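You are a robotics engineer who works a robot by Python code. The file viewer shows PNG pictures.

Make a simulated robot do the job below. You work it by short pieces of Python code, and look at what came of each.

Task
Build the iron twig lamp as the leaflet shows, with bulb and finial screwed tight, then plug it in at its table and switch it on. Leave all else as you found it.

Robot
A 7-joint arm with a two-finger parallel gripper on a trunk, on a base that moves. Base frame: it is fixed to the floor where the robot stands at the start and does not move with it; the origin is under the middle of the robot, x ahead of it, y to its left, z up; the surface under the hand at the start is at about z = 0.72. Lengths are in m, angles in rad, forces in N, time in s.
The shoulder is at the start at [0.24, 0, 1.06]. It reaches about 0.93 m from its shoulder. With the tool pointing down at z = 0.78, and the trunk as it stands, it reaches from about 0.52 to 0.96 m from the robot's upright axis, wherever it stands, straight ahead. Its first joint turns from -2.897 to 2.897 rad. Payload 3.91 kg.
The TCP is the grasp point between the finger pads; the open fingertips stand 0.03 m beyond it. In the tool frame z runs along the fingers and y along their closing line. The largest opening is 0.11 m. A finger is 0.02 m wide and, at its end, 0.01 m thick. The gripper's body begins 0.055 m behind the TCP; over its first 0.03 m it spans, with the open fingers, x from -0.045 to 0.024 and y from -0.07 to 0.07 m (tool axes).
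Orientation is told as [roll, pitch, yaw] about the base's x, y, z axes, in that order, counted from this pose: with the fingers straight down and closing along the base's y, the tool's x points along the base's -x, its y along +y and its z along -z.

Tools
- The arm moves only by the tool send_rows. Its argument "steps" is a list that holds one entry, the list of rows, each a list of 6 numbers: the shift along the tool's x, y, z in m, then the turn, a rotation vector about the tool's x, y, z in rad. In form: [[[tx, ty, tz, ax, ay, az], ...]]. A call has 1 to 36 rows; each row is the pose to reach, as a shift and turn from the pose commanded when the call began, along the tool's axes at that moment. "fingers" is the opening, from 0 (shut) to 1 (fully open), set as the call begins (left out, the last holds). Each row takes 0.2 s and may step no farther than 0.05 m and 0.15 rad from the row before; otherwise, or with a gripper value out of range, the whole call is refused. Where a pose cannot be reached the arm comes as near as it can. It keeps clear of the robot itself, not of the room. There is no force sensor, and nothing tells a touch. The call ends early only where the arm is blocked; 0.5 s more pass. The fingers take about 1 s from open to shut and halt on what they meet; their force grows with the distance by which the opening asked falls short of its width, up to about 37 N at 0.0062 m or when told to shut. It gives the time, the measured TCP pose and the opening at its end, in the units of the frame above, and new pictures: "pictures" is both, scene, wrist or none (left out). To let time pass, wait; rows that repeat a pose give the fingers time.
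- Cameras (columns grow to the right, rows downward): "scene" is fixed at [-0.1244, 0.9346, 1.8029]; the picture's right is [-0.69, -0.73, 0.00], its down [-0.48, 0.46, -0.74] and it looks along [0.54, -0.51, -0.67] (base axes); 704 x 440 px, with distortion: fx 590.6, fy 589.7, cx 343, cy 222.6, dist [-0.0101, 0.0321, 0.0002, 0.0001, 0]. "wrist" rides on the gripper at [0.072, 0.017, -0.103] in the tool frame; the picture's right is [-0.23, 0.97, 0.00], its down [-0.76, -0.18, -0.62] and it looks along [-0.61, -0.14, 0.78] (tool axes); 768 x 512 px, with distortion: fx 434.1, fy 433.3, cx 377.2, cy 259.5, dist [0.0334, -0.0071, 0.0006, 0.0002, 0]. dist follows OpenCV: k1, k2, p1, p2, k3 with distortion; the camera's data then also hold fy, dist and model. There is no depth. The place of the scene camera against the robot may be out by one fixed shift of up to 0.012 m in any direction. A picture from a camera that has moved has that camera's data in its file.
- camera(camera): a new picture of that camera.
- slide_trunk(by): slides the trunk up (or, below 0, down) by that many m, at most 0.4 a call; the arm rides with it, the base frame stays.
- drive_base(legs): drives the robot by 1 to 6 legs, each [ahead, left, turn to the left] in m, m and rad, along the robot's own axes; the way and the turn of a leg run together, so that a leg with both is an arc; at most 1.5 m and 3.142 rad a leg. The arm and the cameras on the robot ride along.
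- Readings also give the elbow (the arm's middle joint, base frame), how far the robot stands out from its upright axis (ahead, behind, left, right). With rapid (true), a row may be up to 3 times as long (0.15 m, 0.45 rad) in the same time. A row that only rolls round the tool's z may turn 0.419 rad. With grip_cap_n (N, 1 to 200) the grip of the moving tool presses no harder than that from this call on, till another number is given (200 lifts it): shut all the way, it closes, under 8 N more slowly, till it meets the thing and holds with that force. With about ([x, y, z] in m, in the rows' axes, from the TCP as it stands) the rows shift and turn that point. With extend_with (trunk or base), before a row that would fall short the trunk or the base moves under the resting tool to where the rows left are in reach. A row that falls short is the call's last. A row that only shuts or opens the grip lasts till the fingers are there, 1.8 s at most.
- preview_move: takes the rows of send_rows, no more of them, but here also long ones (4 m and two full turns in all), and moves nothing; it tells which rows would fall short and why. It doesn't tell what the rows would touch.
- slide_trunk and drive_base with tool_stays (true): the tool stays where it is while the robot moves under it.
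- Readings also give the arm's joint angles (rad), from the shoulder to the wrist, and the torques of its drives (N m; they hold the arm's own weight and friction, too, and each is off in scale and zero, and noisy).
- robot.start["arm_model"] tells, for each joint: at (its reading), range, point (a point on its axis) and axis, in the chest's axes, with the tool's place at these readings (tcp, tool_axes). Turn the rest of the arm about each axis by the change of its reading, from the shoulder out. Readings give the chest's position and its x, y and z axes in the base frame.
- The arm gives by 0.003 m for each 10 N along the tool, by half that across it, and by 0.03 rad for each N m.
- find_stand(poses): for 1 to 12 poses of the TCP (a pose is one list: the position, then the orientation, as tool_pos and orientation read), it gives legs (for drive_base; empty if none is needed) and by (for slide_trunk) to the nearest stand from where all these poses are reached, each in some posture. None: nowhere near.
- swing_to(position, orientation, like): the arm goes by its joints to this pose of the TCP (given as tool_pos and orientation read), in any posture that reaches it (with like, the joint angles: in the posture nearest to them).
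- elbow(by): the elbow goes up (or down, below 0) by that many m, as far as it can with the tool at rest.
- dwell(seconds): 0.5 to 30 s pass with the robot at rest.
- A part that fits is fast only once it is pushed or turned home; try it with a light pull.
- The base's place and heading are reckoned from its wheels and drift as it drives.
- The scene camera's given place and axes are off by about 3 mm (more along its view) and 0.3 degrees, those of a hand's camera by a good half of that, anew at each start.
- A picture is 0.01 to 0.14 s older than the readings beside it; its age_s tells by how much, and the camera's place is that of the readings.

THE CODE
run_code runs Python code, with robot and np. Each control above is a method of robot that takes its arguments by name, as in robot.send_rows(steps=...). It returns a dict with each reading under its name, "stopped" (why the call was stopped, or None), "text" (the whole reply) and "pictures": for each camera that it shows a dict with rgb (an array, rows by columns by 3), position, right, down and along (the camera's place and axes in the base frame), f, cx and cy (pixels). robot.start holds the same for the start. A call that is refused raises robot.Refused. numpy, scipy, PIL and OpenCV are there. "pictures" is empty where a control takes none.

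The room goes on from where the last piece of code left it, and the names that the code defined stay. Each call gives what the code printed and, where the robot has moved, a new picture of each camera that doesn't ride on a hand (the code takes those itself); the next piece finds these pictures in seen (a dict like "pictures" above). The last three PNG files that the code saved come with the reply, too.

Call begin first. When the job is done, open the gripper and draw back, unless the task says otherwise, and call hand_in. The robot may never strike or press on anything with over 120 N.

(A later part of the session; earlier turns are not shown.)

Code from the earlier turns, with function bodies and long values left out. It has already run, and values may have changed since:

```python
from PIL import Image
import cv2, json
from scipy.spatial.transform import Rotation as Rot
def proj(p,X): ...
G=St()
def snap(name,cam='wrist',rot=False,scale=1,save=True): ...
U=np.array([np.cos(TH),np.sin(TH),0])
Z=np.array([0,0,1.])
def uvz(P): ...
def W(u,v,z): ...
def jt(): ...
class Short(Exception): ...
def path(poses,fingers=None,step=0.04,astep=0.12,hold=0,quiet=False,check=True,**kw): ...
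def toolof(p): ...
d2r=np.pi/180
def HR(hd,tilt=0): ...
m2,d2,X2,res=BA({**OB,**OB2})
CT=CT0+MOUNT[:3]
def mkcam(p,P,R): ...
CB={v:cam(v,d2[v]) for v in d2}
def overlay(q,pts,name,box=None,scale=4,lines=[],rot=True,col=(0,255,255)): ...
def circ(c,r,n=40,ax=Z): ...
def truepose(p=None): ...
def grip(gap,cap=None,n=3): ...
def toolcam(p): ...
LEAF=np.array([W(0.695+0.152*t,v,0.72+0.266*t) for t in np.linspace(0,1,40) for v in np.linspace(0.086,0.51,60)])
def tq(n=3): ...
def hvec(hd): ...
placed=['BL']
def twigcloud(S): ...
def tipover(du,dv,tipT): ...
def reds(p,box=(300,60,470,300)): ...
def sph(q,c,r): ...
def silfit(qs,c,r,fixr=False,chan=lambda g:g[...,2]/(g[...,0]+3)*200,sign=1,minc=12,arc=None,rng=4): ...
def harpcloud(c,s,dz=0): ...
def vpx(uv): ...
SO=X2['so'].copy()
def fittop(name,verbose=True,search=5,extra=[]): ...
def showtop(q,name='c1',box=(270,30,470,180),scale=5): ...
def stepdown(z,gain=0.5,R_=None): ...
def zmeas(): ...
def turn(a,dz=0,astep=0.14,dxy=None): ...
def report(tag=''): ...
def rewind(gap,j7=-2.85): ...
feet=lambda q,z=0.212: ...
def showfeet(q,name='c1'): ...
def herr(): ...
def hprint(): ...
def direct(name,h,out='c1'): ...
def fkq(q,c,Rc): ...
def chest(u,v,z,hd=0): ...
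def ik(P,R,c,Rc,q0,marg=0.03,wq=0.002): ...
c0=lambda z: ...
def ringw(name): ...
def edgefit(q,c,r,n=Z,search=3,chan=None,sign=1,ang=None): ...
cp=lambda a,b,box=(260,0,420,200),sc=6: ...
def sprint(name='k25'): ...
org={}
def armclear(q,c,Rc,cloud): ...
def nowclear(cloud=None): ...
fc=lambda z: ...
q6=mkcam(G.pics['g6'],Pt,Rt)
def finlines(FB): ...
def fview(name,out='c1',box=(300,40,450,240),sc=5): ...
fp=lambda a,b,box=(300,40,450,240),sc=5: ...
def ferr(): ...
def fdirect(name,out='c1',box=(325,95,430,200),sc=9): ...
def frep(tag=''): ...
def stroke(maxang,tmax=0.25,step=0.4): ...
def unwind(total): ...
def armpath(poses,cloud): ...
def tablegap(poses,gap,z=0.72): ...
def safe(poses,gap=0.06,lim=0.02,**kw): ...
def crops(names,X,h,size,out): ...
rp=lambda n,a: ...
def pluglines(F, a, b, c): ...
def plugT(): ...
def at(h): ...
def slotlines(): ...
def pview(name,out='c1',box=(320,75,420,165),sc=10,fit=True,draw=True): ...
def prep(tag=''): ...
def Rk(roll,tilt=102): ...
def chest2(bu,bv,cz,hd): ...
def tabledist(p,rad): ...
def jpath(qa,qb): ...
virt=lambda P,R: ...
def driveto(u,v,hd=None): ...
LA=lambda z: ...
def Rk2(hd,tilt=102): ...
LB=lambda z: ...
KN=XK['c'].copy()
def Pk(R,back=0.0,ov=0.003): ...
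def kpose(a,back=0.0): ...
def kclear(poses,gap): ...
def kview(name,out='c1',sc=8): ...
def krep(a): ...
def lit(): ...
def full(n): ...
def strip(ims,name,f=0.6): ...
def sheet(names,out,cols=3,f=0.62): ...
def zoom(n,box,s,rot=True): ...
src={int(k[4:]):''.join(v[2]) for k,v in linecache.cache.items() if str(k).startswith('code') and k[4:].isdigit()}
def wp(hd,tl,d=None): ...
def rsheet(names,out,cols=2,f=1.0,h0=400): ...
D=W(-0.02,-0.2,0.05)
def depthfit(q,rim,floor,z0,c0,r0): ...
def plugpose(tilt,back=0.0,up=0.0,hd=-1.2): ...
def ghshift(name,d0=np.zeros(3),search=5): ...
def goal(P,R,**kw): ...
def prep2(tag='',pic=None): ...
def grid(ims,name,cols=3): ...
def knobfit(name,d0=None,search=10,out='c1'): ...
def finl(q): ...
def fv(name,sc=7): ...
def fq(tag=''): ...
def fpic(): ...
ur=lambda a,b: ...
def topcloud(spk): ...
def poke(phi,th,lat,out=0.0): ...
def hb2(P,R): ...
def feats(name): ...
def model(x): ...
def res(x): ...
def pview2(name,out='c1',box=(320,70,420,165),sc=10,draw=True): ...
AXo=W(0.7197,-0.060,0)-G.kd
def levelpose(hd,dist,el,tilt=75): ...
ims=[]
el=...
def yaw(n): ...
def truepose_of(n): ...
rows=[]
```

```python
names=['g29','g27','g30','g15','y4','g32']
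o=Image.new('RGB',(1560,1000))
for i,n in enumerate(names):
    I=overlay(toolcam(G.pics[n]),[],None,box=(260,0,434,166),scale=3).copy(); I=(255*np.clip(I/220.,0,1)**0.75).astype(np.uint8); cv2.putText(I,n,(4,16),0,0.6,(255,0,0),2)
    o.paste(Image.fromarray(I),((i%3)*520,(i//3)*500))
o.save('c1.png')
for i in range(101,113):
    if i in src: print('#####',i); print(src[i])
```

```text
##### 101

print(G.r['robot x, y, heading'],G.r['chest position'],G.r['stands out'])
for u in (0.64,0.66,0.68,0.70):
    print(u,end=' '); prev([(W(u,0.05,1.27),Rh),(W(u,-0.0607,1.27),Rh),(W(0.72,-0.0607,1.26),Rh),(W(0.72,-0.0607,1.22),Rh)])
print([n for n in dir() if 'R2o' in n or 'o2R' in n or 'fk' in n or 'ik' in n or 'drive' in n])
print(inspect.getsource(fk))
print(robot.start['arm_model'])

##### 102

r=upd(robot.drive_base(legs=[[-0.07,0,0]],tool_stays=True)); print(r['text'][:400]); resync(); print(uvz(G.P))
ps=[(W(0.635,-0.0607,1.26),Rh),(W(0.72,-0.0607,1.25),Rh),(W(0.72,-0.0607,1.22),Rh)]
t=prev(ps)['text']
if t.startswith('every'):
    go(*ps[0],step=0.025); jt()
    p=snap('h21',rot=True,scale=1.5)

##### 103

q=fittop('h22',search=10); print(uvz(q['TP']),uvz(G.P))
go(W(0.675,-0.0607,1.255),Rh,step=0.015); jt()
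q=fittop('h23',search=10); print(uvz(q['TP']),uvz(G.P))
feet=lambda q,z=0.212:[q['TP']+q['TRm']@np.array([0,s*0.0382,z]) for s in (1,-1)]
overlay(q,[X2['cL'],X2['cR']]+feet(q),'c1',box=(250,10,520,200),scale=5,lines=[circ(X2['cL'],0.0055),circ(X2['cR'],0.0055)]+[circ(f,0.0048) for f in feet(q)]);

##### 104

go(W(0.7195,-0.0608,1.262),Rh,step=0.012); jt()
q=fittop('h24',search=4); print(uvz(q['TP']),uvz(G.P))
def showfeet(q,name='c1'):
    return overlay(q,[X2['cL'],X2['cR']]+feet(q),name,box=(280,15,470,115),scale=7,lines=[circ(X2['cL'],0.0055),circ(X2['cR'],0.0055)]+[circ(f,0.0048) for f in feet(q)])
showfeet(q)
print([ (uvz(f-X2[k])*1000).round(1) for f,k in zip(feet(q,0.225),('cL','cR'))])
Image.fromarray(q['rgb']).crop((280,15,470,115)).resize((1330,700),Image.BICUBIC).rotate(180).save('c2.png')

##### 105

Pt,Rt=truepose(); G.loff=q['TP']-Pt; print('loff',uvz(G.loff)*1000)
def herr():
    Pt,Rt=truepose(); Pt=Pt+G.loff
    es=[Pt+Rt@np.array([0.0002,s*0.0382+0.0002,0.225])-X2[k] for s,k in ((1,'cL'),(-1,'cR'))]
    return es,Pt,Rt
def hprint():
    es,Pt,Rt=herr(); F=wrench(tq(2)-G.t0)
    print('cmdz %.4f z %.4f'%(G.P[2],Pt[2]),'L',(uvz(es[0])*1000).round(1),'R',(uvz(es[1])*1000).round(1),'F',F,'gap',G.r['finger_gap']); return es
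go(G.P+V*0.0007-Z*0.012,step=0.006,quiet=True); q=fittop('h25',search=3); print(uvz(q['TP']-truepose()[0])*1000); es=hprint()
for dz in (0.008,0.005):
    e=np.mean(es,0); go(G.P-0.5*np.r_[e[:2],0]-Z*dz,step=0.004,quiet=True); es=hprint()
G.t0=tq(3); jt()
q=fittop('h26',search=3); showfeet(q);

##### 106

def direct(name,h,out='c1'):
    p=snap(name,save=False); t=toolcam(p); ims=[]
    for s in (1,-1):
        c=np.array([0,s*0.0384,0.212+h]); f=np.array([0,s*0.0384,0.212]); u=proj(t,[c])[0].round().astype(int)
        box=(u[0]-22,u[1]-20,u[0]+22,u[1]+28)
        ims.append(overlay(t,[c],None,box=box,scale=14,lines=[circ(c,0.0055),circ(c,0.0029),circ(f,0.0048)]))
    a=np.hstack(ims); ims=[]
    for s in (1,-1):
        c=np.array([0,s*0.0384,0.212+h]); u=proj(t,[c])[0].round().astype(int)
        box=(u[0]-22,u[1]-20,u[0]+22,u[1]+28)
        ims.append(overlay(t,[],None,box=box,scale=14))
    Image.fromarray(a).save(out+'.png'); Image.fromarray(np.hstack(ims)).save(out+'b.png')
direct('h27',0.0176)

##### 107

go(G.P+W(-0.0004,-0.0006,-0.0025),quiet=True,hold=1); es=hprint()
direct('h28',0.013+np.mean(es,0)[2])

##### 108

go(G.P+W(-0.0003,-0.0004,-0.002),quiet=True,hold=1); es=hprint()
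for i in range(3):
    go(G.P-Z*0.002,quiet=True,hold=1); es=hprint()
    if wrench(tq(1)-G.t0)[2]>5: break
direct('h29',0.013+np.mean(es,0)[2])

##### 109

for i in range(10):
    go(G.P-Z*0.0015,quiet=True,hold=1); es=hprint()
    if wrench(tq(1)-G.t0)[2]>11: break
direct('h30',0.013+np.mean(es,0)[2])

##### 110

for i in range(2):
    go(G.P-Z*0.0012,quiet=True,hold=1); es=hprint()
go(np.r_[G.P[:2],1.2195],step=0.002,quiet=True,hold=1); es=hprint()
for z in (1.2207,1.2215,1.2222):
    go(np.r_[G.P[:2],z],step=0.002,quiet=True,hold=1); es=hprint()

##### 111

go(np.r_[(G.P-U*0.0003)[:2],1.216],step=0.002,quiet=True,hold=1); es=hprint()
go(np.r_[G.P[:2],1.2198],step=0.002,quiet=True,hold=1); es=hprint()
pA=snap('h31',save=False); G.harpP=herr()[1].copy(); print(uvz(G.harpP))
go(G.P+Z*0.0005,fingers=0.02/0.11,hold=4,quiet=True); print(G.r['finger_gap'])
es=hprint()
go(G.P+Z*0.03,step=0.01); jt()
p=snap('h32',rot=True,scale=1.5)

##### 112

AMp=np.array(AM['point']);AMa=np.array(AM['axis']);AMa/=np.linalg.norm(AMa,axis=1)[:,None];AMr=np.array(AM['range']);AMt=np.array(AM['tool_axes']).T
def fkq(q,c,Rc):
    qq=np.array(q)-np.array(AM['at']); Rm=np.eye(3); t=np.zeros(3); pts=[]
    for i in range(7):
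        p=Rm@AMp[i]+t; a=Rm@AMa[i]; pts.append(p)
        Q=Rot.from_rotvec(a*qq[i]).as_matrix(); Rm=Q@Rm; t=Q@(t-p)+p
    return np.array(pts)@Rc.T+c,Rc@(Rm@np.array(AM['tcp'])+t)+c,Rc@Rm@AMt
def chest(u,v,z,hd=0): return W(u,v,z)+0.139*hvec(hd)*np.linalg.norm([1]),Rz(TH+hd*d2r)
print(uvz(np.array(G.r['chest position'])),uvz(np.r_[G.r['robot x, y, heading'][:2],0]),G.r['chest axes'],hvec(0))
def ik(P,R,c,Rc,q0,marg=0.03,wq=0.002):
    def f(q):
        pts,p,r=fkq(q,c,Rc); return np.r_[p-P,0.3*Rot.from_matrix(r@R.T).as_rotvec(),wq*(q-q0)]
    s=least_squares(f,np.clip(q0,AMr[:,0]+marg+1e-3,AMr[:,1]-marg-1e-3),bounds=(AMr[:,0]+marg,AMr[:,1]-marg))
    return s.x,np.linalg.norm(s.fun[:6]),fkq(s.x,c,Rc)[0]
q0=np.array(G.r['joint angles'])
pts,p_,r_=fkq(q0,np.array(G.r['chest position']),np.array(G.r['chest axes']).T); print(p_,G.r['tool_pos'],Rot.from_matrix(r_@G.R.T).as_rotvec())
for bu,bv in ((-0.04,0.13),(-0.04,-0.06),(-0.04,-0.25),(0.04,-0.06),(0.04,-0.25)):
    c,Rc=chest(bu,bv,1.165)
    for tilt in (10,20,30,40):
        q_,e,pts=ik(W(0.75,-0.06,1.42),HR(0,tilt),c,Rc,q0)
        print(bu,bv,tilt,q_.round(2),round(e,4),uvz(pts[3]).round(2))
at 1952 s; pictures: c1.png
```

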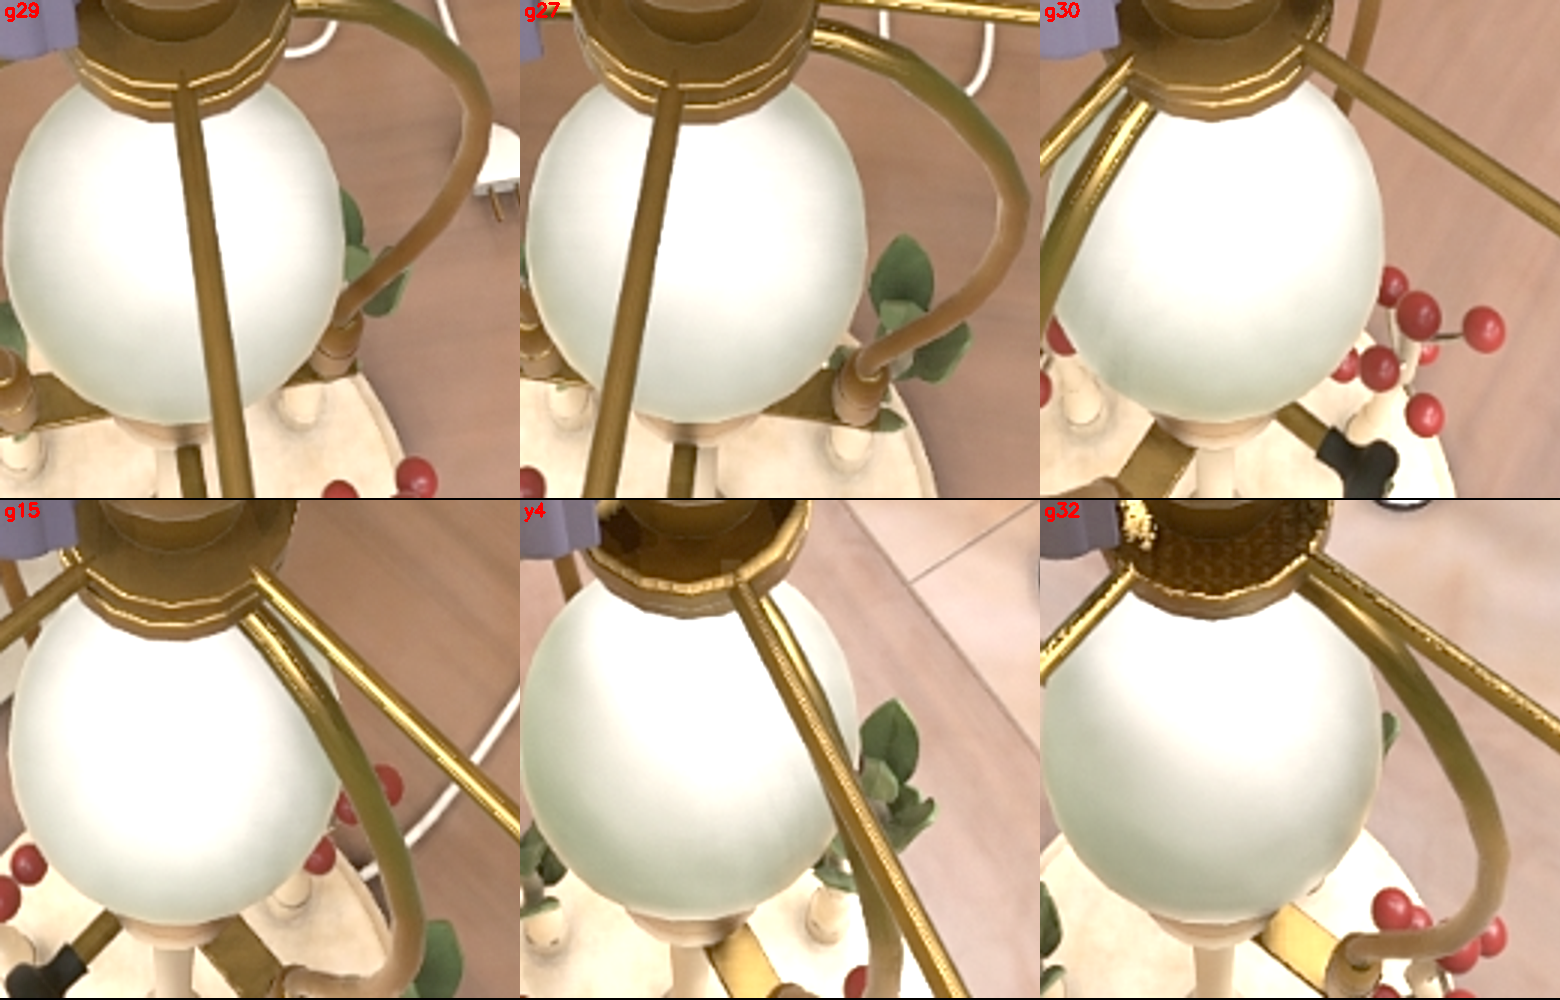

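```python
AXW=W(0.7193,-0.0604,0); ZG=1.233; HG=8
RG=HR(HG,0); PGF=AXW+Z*ZG
print(uvz(X2['cL']),uvz(X2['cR']))
hsL=X2['cL']-X2['cR']; hsL[2]=0; hsL/=np.linalg.norm(hsL); huL=np.cross(hsL,Z)
UNIT=np.vstack([circ(AXW+Z*z,r,90) for z,r in zip(np.linspace(1.031,1.203,12),np.linspace(0.126,0.0905,12))]+[harpcloud(AXW,hsL,1.186-0.921)]+
 [circ(AXW+hsL*s*0.0382+Z*z,r,12) for s in (1,-1) for z,r in ((0.9945,0.002),(1.0,0.002),(1.0075,0.0048),(1.015,0.0048),(1.022,0.004))])
UT=(UNIT-PGF)@RG
FIX=np.vstack([circ(AXW+Z*z,r,60) for z,r in [(1.1005+0.03*np.sin(a),0.03*np.cos(a)) for a in np.linspace(-0.6,1.55,16)]+[(1.075,0.022),(1.065,0.018),(1.055,0.015),(1.044,0.0185),(1.03,0.0185),(1.015,0.0185),(1.0,0.0185)]]+
 [circ(X2[k],0.0055,12) for k in ('cL','cR')]+[circ(KN,0.008,16,U)]+[twigcloud(X2[k]) for k in placed]+[LEAF])
from scipy.spatial import cKDTree
FT_=cKDTree(FIX)
def uclear(P,R): X=UT@R.T+P; return FT_.query(X)[0].min(),X[:,2].min()-0.72
def tiltu(a): return Rot.from_rotvec(huL*a*d2r).as_matrix()@RG
def upose(du,dv,dz,a):   # shift of the shade's middle, tilt about the harp's normal
    R=tiltu(a); return (PGF-Z*0.15+huL*du+hsL*dv+Z*dz-R[:,2]*0.15,R)
print(uvz(tiltu(12)[:,2]))
PARK=W(0.80,-0.48,0.72)
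def plan(a): return [upose(0,0,0.03,0),upose(-0.05,0,0.03,0),upose(-0.05,0,0.08,a*0.6),upose(-0.05,0,0.135,a),upose(-0.05,0,0.155,a),upose(-0.03,-0.25,0.155,a),upose(0.02,-0.38,0.05,a*0.5),(PARK+Z*0.28,RG)]
for P_,R_ in plan(14): print(uvz(P_).round(3),np.round(uclear(P_,R_),3))
for bu,bv in ((-0.02,-0.075),(-0.02,-0.2),(-0.02,-0.33),(0.05,-0.33),(0.128,-0.33),(0.05,-0.45)):
  for a in (12,18):
    c,Rc=chest2(bu,bv,1.165,0); qq=np.array([0.8,2.1,-1.3,1.4,2.07,-1.9,0.7]); out=[]
    for P_,R_ in [(PGF,RG)]+plan(a):
        qq,e,pts=ik(P_,R_,c,Rc,qq); out.append(round(e*1000,1))
        if len(out)==6: q6=qq.copy(); el=uvz(pts[3])
    print(bu,bv,a,out,q6.round(2),el.round(2))
```

```text
[ 0.7204 -0.0224  1.0078] [ 0.7196 -0.0992  1.0079]
[ 0.002   0.2079 -0.9781]
[ 0.719 -0.06   1.263] [0.015 0.305]
[ 0.669 -0.06   1.263] [0.032 0.305]
[ 0.669 -0.082  1.311] [0.024 0.35 ]
[ 0.669 -0.096  1.364] [0.025 0.402]
[ 0.669 -0.096  1.384] [0.036 0.422]
[ 0.687 -0.346  1.384] [0.136 0.422]
[ 0.736 -0.459  1.282] [0.219 0.32 ]
[ 0.8  -0.48  1.  ] [0.222 0.041]
-0.02 -0.075 12 [np.float64(0.0), np.float64(0.0), np.float64(0.0), np.float64(0.0), np.float64(0.0), np.float64(7.3), np.float64(41.3), np.float64(3.0), np.float64(0.0)] [ 0.96  2.13 -1.05  1.33  2.27 -1.98  0.63] [ 0.42 -0.3   1.37]
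-0.02 -0.075 18 [np.float64(0.0), np.float64(0.0), np.float64(0.0), np.float64(0.0), np.float64(0.0), np.float64(0.0), np.float64(40.4), np.float64(10.8), np.float64(0.0)] [ 0.98  2.08 -1.01  1.31  2.29 -1.98  0.62] [ 0.42 -0.31  1.36]
-0.02 -0.2 12 [np.float64(0.0), np.float64(0.0), np.float64(0.0), np.float64(0.0), np.float64(0.0), np.float64(0.5), np.float64(22.8), np.float64(0.0), np.float64(0.0)] [ 0.65  2.13 -1.05  1.3   2.2  -1.98  0.88] [ 0.48 -0.35  1.37]
-0.02 -0.2 18 [np.float64(0.0), np.float64(0.0), np.float64(0.0), np.float64(0.0), np.float64(0.0), np.float64(0.0), np.float64(13.9), np.float64(0.0), np.float64(0.0)] [ 0.75  2.12 -1.04  1.35  2.28 -1.88  0.85] [ 0.46 -0.38  1.37]
-0.02 -0.33 12 [np.float64(0.0), np.float64(0.0), np.float64(0.0), np.float64(0.0), np.float64(0.0), np.float64(0.1), np.float64(9.1), np.float64(0.0), np.float64(0.0)] [ 0.28  2.13 -1.11  1.15  2.08 -1.98  1.04] [ 0.52 -0.38  1.37]
-0.02 -0.33 18 [np.float64(0.0), np.float64(0.0), np.float64(0.0), np.float64(0.0), np.float64(0.0), np.float64(0.0), np.float64(0.0), np.float64(0.0), np.float64(0.0)] [ 0.41  2.13 -1.11  1.24  2.18 -1.85  1.02] [ 0.51 -0.42  1.37]
0.05 -0.33 12 [np.float64(0.0), np.float64(0.0), np.float64(0.0), np.float64(0.0), np.float64(0.0), np.float64(0.0), np.float64(0.8), np.float64(0.0), np.float64(0.0)] [ 0.38  2.13 -1.    1.4   2.18 -1.94  1.24] [ 0.58 -0.41  1.37]
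0.05 -0.33 18 [np.float64(0.0), np.float64(0.0), np.float64(0.0), np.float64(0.0), np.float64(0.0), np.float64(0.0), np.float64(0.0), np.float64(0.0), np.float64(0.0)] [ 0.51  2.13 -0.98  1.48  2.25 -1.81  1.2 ] [ 0.56 -0.45  1.37]
0.128 -0.33 12 [np.float64(0.0), np.float64(0.0), np.float64(0.0), np.float64(0.0), np.float64(0.0), np.float64(0.0), np.float64(0.0), np.float64(0.0), np.float64(0.0)] [ 0.43  2.13 -0.87  1.6   2.27 -1.92  1.45] [ 0.65 -0.43  1.38]
0.128 -0.33 18 [np.float64(0.0), np.float64(0.0), np.float64(0.0), np.float64(0.0), np.float64(0.0), np.float64(0.0), np.float64(0.0), np.float64(0.0), np.float64(0.0)] [ 0.55  2.1  -0.82  1.69  2.3  -1.81  1.42] [ 0.64 -0.46  1.37]
0.05 -0.45 12 [np.float64(0.0), np.float64(0.0), np.float64(0.0), np.float64(0.0), np.float64(0.0), np.float64(0.0), np.float64(0.0), np.float64(0.0), np.float64(0.0)] [-0.02  2.13 -1.11  1.13  2.01 -1.97  1.28] [ 0.59 -0.41  1.37]
0.05 -0.45 18 [np.float64(0.0), np.float64(0.0), np.float64(0.0), np.float64(0.0), np.float64(0.0), np.float64(0.0), np.float64(0.0), np.float64(0.0), np.float64(0.0)] [ 0.13  2.13 -1.1   1.26  2.1  -1.82  1.29] [ 0.59 -0.46  1.37]
at 1952 s; pictures: none, as the robot has not moved
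```

```python
grip(0.04)
safe([wp(0,90,D),(Pk(Rk(0),0.135)-G.kd,Rk(0))],gap=0.04,step=0.02,quiet=True); jt()
path([(Pk(Rk(0),0.075)-G.kd,Rk(0)),(Pk(Rk(0),0.045)-G.kd,Rk(0))],step=0.012,hold=2); jt(); a=knobfit('z6',out=None)
grip(0.028)
Image.fromarray(a).save('c1.png')
```

```text
gap asked 0.04 got 0.0403 None
hand 0.043->0.045 arm 0.215->0.215 table [0.2407 0.2874 0.2555 0.2555 0.1533 0.1865]
q [ 1.67   1.354 -1.506  2.552 -0.035 -0.131  1.515] elbow uvz [-0.0302 -0.065   0.8878] roll room [3.142, -3.316]
t=1959.8 pos [0.5935 0.1483 1.0043] ori [ 3.116 -1.36  -2.782] gap 0.0403 err mm [-4.2  0.2  0.2] aerr [0.005 0.001 0.006] stop None
q [ 1.34   1.36  -1.48   2.405 -0.093 -0.305  1.524] elbow uvz [ 0.0637 -0.1281  0.8881] roll room [3.142, -2.618]
gap asked 0.028 got 0.0282 None
at 1961 s; pictures: scene, c1.png
```

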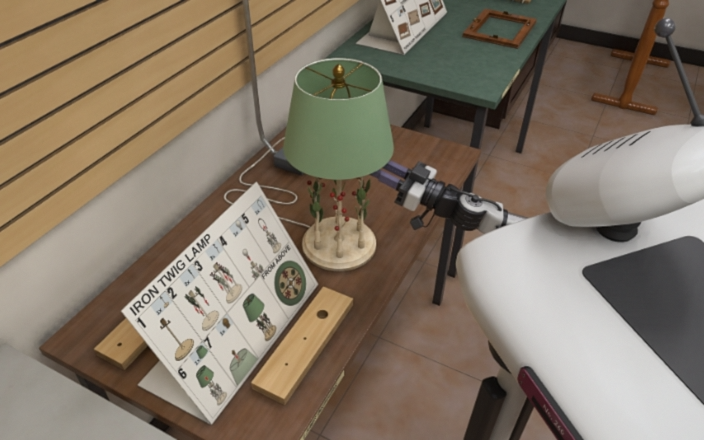

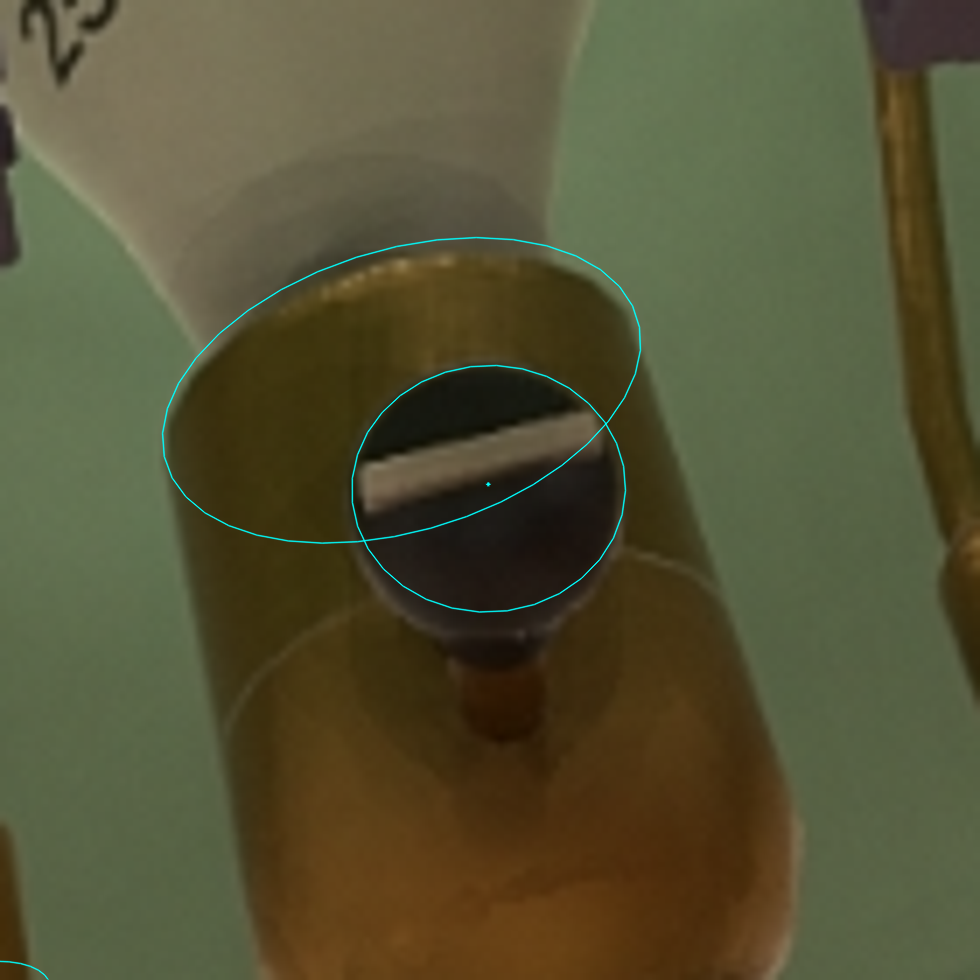

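```python
ims=[]
path([kpose(0,0.025),kpose(25,0.02),kpose(25,0.01)],step=0.008,astep=0.08,hold=1,quiet=True); path([kpose(25)],step=0.004,hold=2,quiet=True); G.t0=tq(2); krep(25)
grip(0.0,cap=22,n=5); krep(25)
path([kpose(a) for a in (10,-5,-25)],astep=0.06,hold=1,quiet=True); krep(-25)
grip(0.026,n=4); path([kpose(a) for a in (-10,5,22)],astep=0.08,hold=2,quiet=True); grip(0.0,cap=22,n=5); krep(22)
for a in (0,-15,-22):
    path([kpose(a)],astep=0.06,hold=1,quiet=True); krep(a); print(G.r['joint torques'][6])
grip(0.028,n=4); path([kpose(-10),kpose(0),kpose(0,0.03)],step=0.01,astep=0.08,quiet=True); path([(Pk(Rk(0),0.075)-G.kd,Rk(0))],step=0.015,hold=2)
knobfit('z7',out='c2'); grid(ims,'c1',4)
```

```text
25 F [ 0.39  0.03 -0.59 -0.05 -0.11  0.02] mid [ 6.9  6.1 -0.1] gap 0.0282 [-0.103 -0.513  1.623]
gap asked 0.0 got 0.0153 None
25 F [ 0.04  0.26 -0.56 -0.01 -0.09 -0.01] mid [ 7.1  6.6 -0.1] gap 0.0153 [-0.103 -0.513  1.623]
-25 F [-2.31  0.53 -8.01  0.3  -3.03  0.45] mid [ 6.9  6.6 -0.3] gap 0.0153 [-0.408 -0.059  1.269]
gap asked 0.026 got 0.0264 None
gap asked 0.0 got 0.0152 None
22 F [-0.3  -0.11 -0.66 -0.04 -0.13  0.04] mid [8.3 6.7 1.1] gap 0.0152 [-0.11  -0.487  1.597]
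0 F [-1.34  0.92 -4.15  0.05 -1.18 -0.06] mid [7.2 7.3 0.4] gap 0.0152 [-0.253 -0.279  1.435]
0.0
-15 F [-2.2   0.32 -6.28  0.1  -2.21  0.24] mid [6.7 6.1 0.2] gap 0.0152 [-0.342 -0.148  1.332]
0.04
-22 F [-2.87  0.92 -8.29  0.36 -3.13  0.31] mid [ 7.3  6.9 -0.5] gap 0.0152 [-0.382 -0.093  1.286]
-0.05
gap asked 0.028 got 0.0284 None
t=1990.0 pos [0.566  0.1385 1.0041] ori [ 3.133 -1.362 -2.801] gap 0.0284 err mm [-3.3  0.1  0. ] aerr [0.001 0.001 0.003] stop None
at 1990 s; pictures: scene, c2.png, c1.png
```

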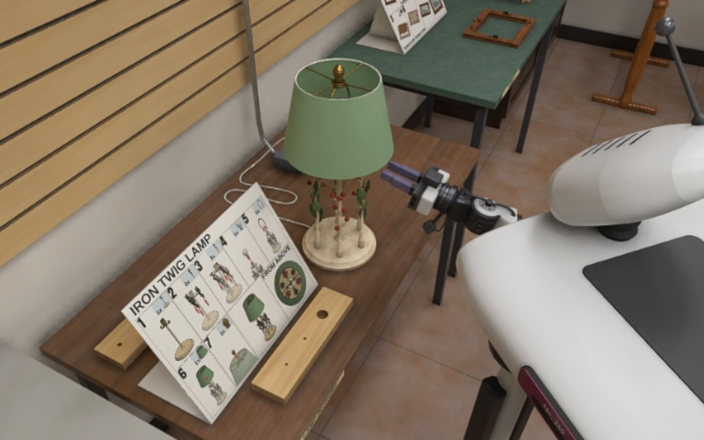

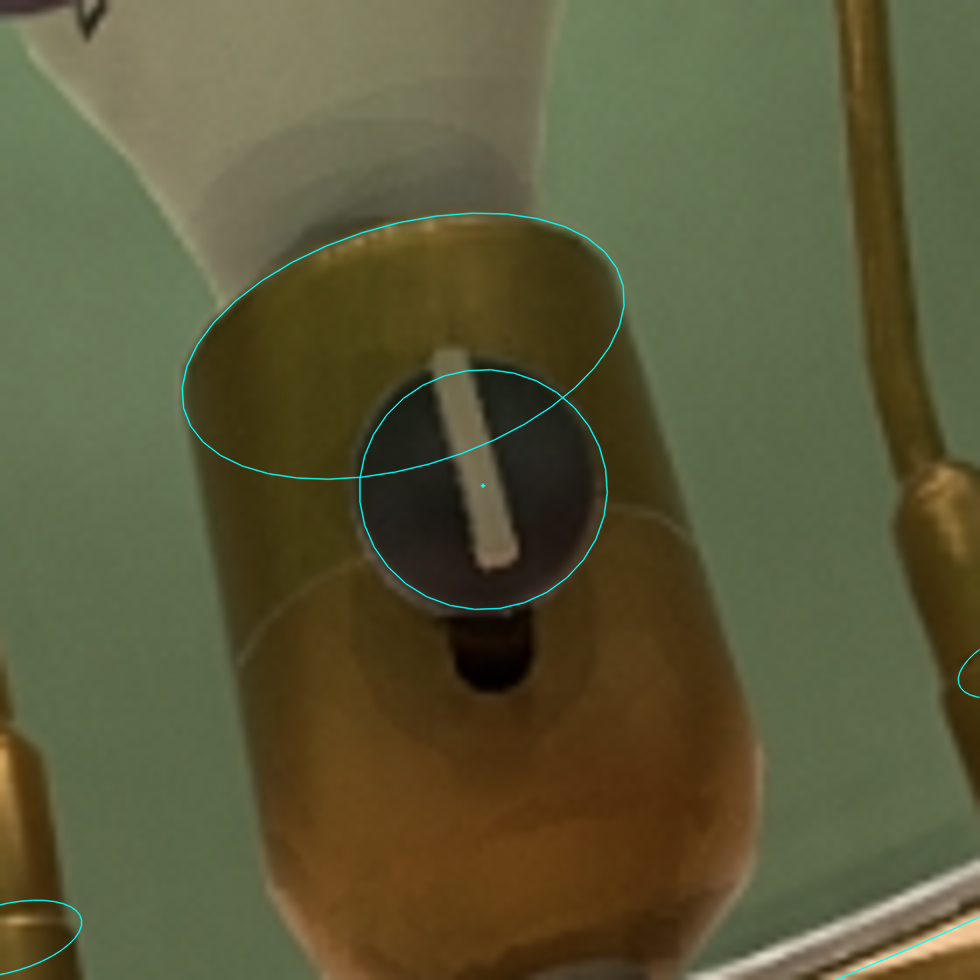

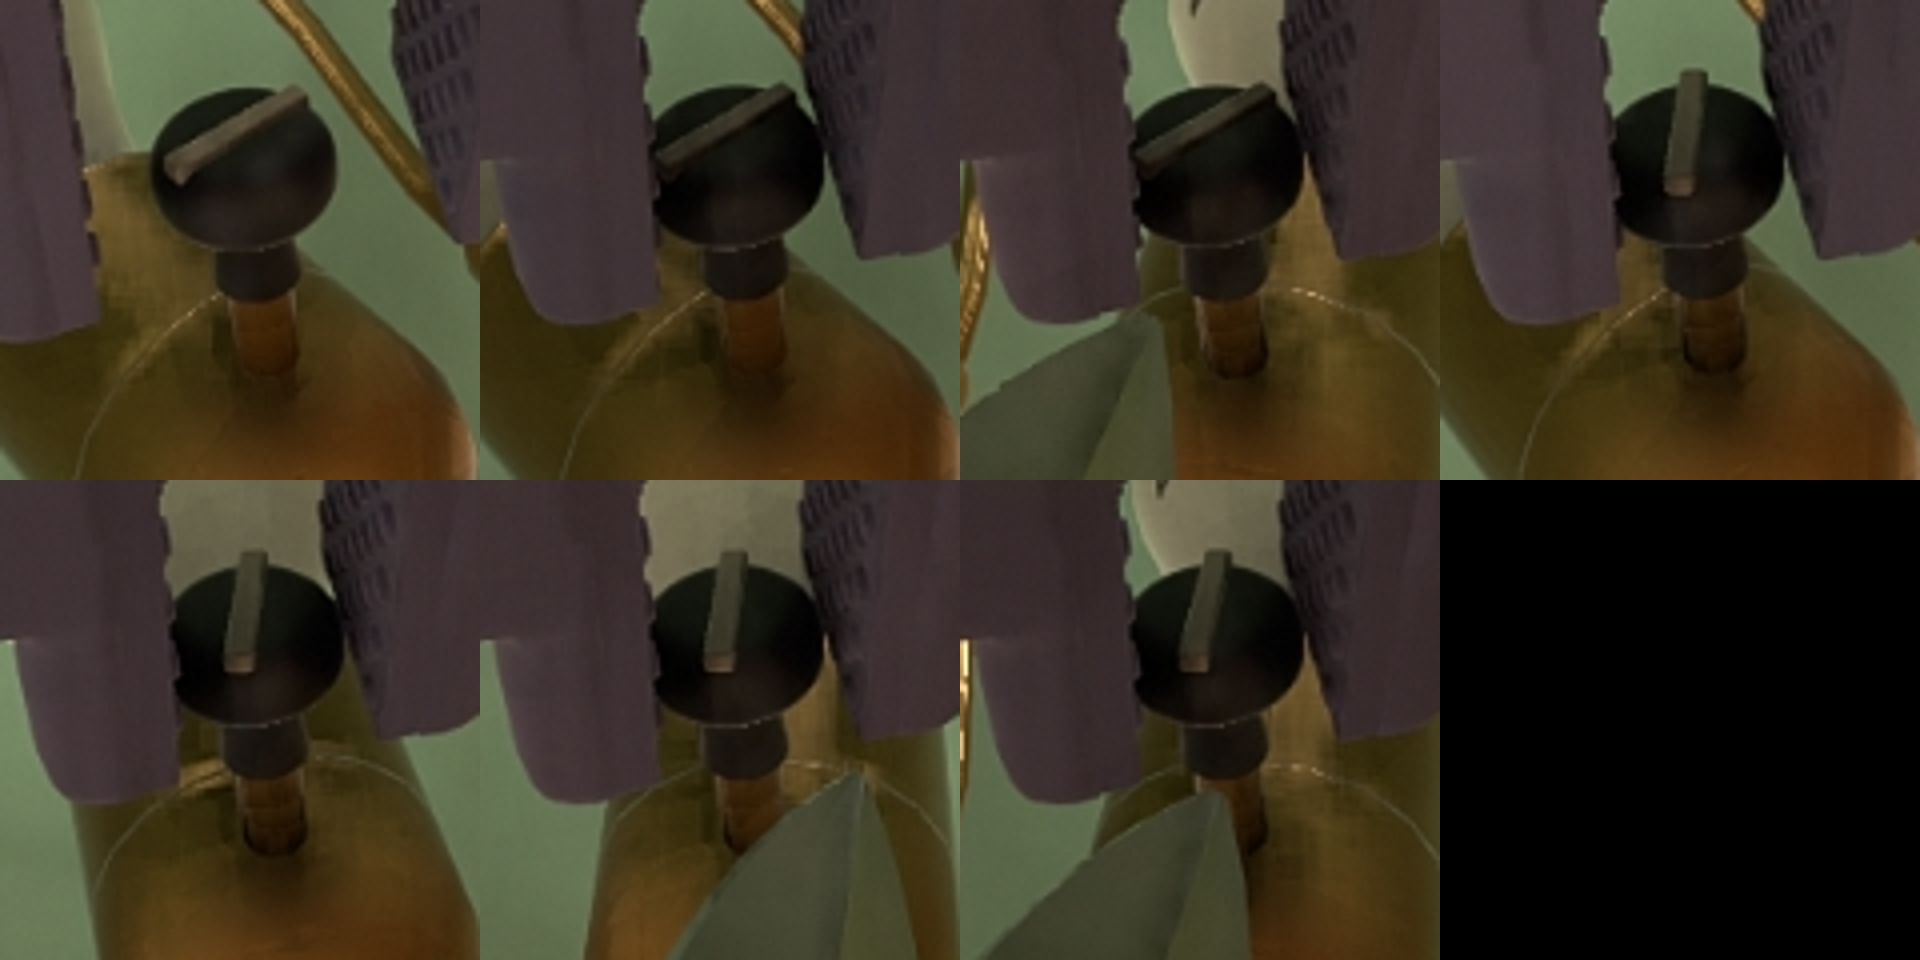

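```python
import inspect
from PIL import Image
for n in ['lv0','lv1','lv2']:
    Image.fromarray(G.pics[n]['rgb']).resize((1536,1024),Image.LANCZOS).save(n+'.png')
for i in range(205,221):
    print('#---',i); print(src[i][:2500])
```

```text
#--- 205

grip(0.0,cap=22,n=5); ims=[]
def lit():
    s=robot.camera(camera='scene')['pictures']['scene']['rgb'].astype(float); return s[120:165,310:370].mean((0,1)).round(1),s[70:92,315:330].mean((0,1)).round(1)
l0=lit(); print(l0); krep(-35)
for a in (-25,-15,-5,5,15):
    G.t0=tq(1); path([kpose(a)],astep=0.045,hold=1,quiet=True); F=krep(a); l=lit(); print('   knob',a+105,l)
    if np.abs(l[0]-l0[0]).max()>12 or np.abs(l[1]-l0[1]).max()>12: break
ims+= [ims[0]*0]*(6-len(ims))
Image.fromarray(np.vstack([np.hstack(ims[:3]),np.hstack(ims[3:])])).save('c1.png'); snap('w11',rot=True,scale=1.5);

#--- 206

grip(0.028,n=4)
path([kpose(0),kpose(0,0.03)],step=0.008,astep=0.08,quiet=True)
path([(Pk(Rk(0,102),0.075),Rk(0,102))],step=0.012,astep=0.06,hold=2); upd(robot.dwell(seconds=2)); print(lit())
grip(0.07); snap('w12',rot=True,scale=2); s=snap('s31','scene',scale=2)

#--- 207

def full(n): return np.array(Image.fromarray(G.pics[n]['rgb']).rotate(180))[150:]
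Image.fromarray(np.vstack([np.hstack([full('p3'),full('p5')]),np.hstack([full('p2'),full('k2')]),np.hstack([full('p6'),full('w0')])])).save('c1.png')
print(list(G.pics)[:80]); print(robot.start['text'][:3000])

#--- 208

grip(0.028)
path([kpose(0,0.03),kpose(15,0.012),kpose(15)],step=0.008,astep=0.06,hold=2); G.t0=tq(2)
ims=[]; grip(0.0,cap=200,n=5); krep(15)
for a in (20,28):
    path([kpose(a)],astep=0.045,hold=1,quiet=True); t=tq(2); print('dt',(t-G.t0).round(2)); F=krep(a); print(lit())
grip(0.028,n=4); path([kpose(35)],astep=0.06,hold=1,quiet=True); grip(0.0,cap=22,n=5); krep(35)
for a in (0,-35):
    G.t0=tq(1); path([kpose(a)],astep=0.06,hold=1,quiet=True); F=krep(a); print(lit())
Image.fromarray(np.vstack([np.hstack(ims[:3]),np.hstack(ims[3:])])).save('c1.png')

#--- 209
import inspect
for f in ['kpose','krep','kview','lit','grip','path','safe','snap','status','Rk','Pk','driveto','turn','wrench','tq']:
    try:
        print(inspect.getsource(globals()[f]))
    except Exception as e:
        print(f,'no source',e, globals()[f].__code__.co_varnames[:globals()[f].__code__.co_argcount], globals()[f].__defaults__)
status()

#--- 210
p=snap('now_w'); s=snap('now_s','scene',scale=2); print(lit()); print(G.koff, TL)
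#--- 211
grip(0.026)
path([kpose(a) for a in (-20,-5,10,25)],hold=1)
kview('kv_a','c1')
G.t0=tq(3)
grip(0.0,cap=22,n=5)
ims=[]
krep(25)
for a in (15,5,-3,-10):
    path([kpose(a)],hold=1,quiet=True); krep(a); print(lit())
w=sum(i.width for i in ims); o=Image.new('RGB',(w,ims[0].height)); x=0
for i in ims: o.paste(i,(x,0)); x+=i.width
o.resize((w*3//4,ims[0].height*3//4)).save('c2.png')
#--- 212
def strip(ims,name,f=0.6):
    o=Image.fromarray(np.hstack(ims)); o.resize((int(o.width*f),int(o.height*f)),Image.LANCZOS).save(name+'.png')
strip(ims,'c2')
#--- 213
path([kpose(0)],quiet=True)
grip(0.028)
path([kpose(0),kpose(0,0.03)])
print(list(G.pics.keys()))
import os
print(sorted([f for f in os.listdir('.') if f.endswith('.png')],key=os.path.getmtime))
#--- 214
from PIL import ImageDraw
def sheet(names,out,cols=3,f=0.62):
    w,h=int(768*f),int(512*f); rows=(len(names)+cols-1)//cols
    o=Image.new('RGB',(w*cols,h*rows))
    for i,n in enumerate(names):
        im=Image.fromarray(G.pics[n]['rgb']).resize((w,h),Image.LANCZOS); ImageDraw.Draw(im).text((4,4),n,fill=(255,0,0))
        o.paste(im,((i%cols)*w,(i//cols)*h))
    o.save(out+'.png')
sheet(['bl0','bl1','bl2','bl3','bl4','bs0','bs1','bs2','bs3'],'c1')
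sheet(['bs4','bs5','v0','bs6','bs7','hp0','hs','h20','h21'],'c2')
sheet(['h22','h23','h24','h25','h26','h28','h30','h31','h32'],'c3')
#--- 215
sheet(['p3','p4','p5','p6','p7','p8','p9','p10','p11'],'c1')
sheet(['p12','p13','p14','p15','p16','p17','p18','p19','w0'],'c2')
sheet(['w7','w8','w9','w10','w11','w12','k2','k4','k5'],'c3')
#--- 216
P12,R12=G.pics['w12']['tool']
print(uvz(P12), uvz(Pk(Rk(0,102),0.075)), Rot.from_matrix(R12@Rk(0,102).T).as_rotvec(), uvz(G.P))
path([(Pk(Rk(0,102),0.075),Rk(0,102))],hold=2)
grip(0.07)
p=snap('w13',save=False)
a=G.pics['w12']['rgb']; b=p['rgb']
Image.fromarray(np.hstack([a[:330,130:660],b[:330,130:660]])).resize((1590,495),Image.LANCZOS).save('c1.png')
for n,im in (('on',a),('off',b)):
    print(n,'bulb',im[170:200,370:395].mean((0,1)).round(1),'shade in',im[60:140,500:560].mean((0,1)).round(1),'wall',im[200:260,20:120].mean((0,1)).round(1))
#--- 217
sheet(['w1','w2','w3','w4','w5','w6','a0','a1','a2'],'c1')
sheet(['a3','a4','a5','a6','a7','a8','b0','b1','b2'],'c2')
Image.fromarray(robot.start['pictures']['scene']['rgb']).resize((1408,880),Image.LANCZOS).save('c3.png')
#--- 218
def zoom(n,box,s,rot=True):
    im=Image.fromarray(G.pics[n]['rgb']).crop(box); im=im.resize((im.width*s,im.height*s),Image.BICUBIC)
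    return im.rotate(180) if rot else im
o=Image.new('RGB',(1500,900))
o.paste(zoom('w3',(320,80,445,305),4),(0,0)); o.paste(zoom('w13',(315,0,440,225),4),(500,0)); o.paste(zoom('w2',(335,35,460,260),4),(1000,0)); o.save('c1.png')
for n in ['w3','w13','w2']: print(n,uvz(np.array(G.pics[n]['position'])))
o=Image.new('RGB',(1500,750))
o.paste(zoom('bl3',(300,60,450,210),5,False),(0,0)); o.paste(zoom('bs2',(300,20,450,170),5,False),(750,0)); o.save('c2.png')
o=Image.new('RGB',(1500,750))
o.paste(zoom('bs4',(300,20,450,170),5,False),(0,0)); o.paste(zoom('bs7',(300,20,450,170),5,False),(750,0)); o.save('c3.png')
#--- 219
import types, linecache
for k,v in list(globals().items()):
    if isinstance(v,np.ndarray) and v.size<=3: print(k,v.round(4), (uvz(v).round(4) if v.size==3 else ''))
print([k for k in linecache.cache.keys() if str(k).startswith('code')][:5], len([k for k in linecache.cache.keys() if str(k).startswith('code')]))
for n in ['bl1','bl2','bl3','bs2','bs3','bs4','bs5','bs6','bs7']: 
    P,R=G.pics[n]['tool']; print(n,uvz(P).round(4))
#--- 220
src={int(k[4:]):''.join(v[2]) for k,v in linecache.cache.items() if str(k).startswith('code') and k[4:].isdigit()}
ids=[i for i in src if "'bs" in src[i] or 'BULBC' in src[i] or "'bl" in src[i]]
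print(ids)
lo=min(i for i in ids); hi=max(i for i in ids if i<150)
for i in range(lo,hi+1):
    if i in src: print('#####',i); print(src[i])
at 1990 s; pictures: lv0.png, lv1.png, lv2.png
```

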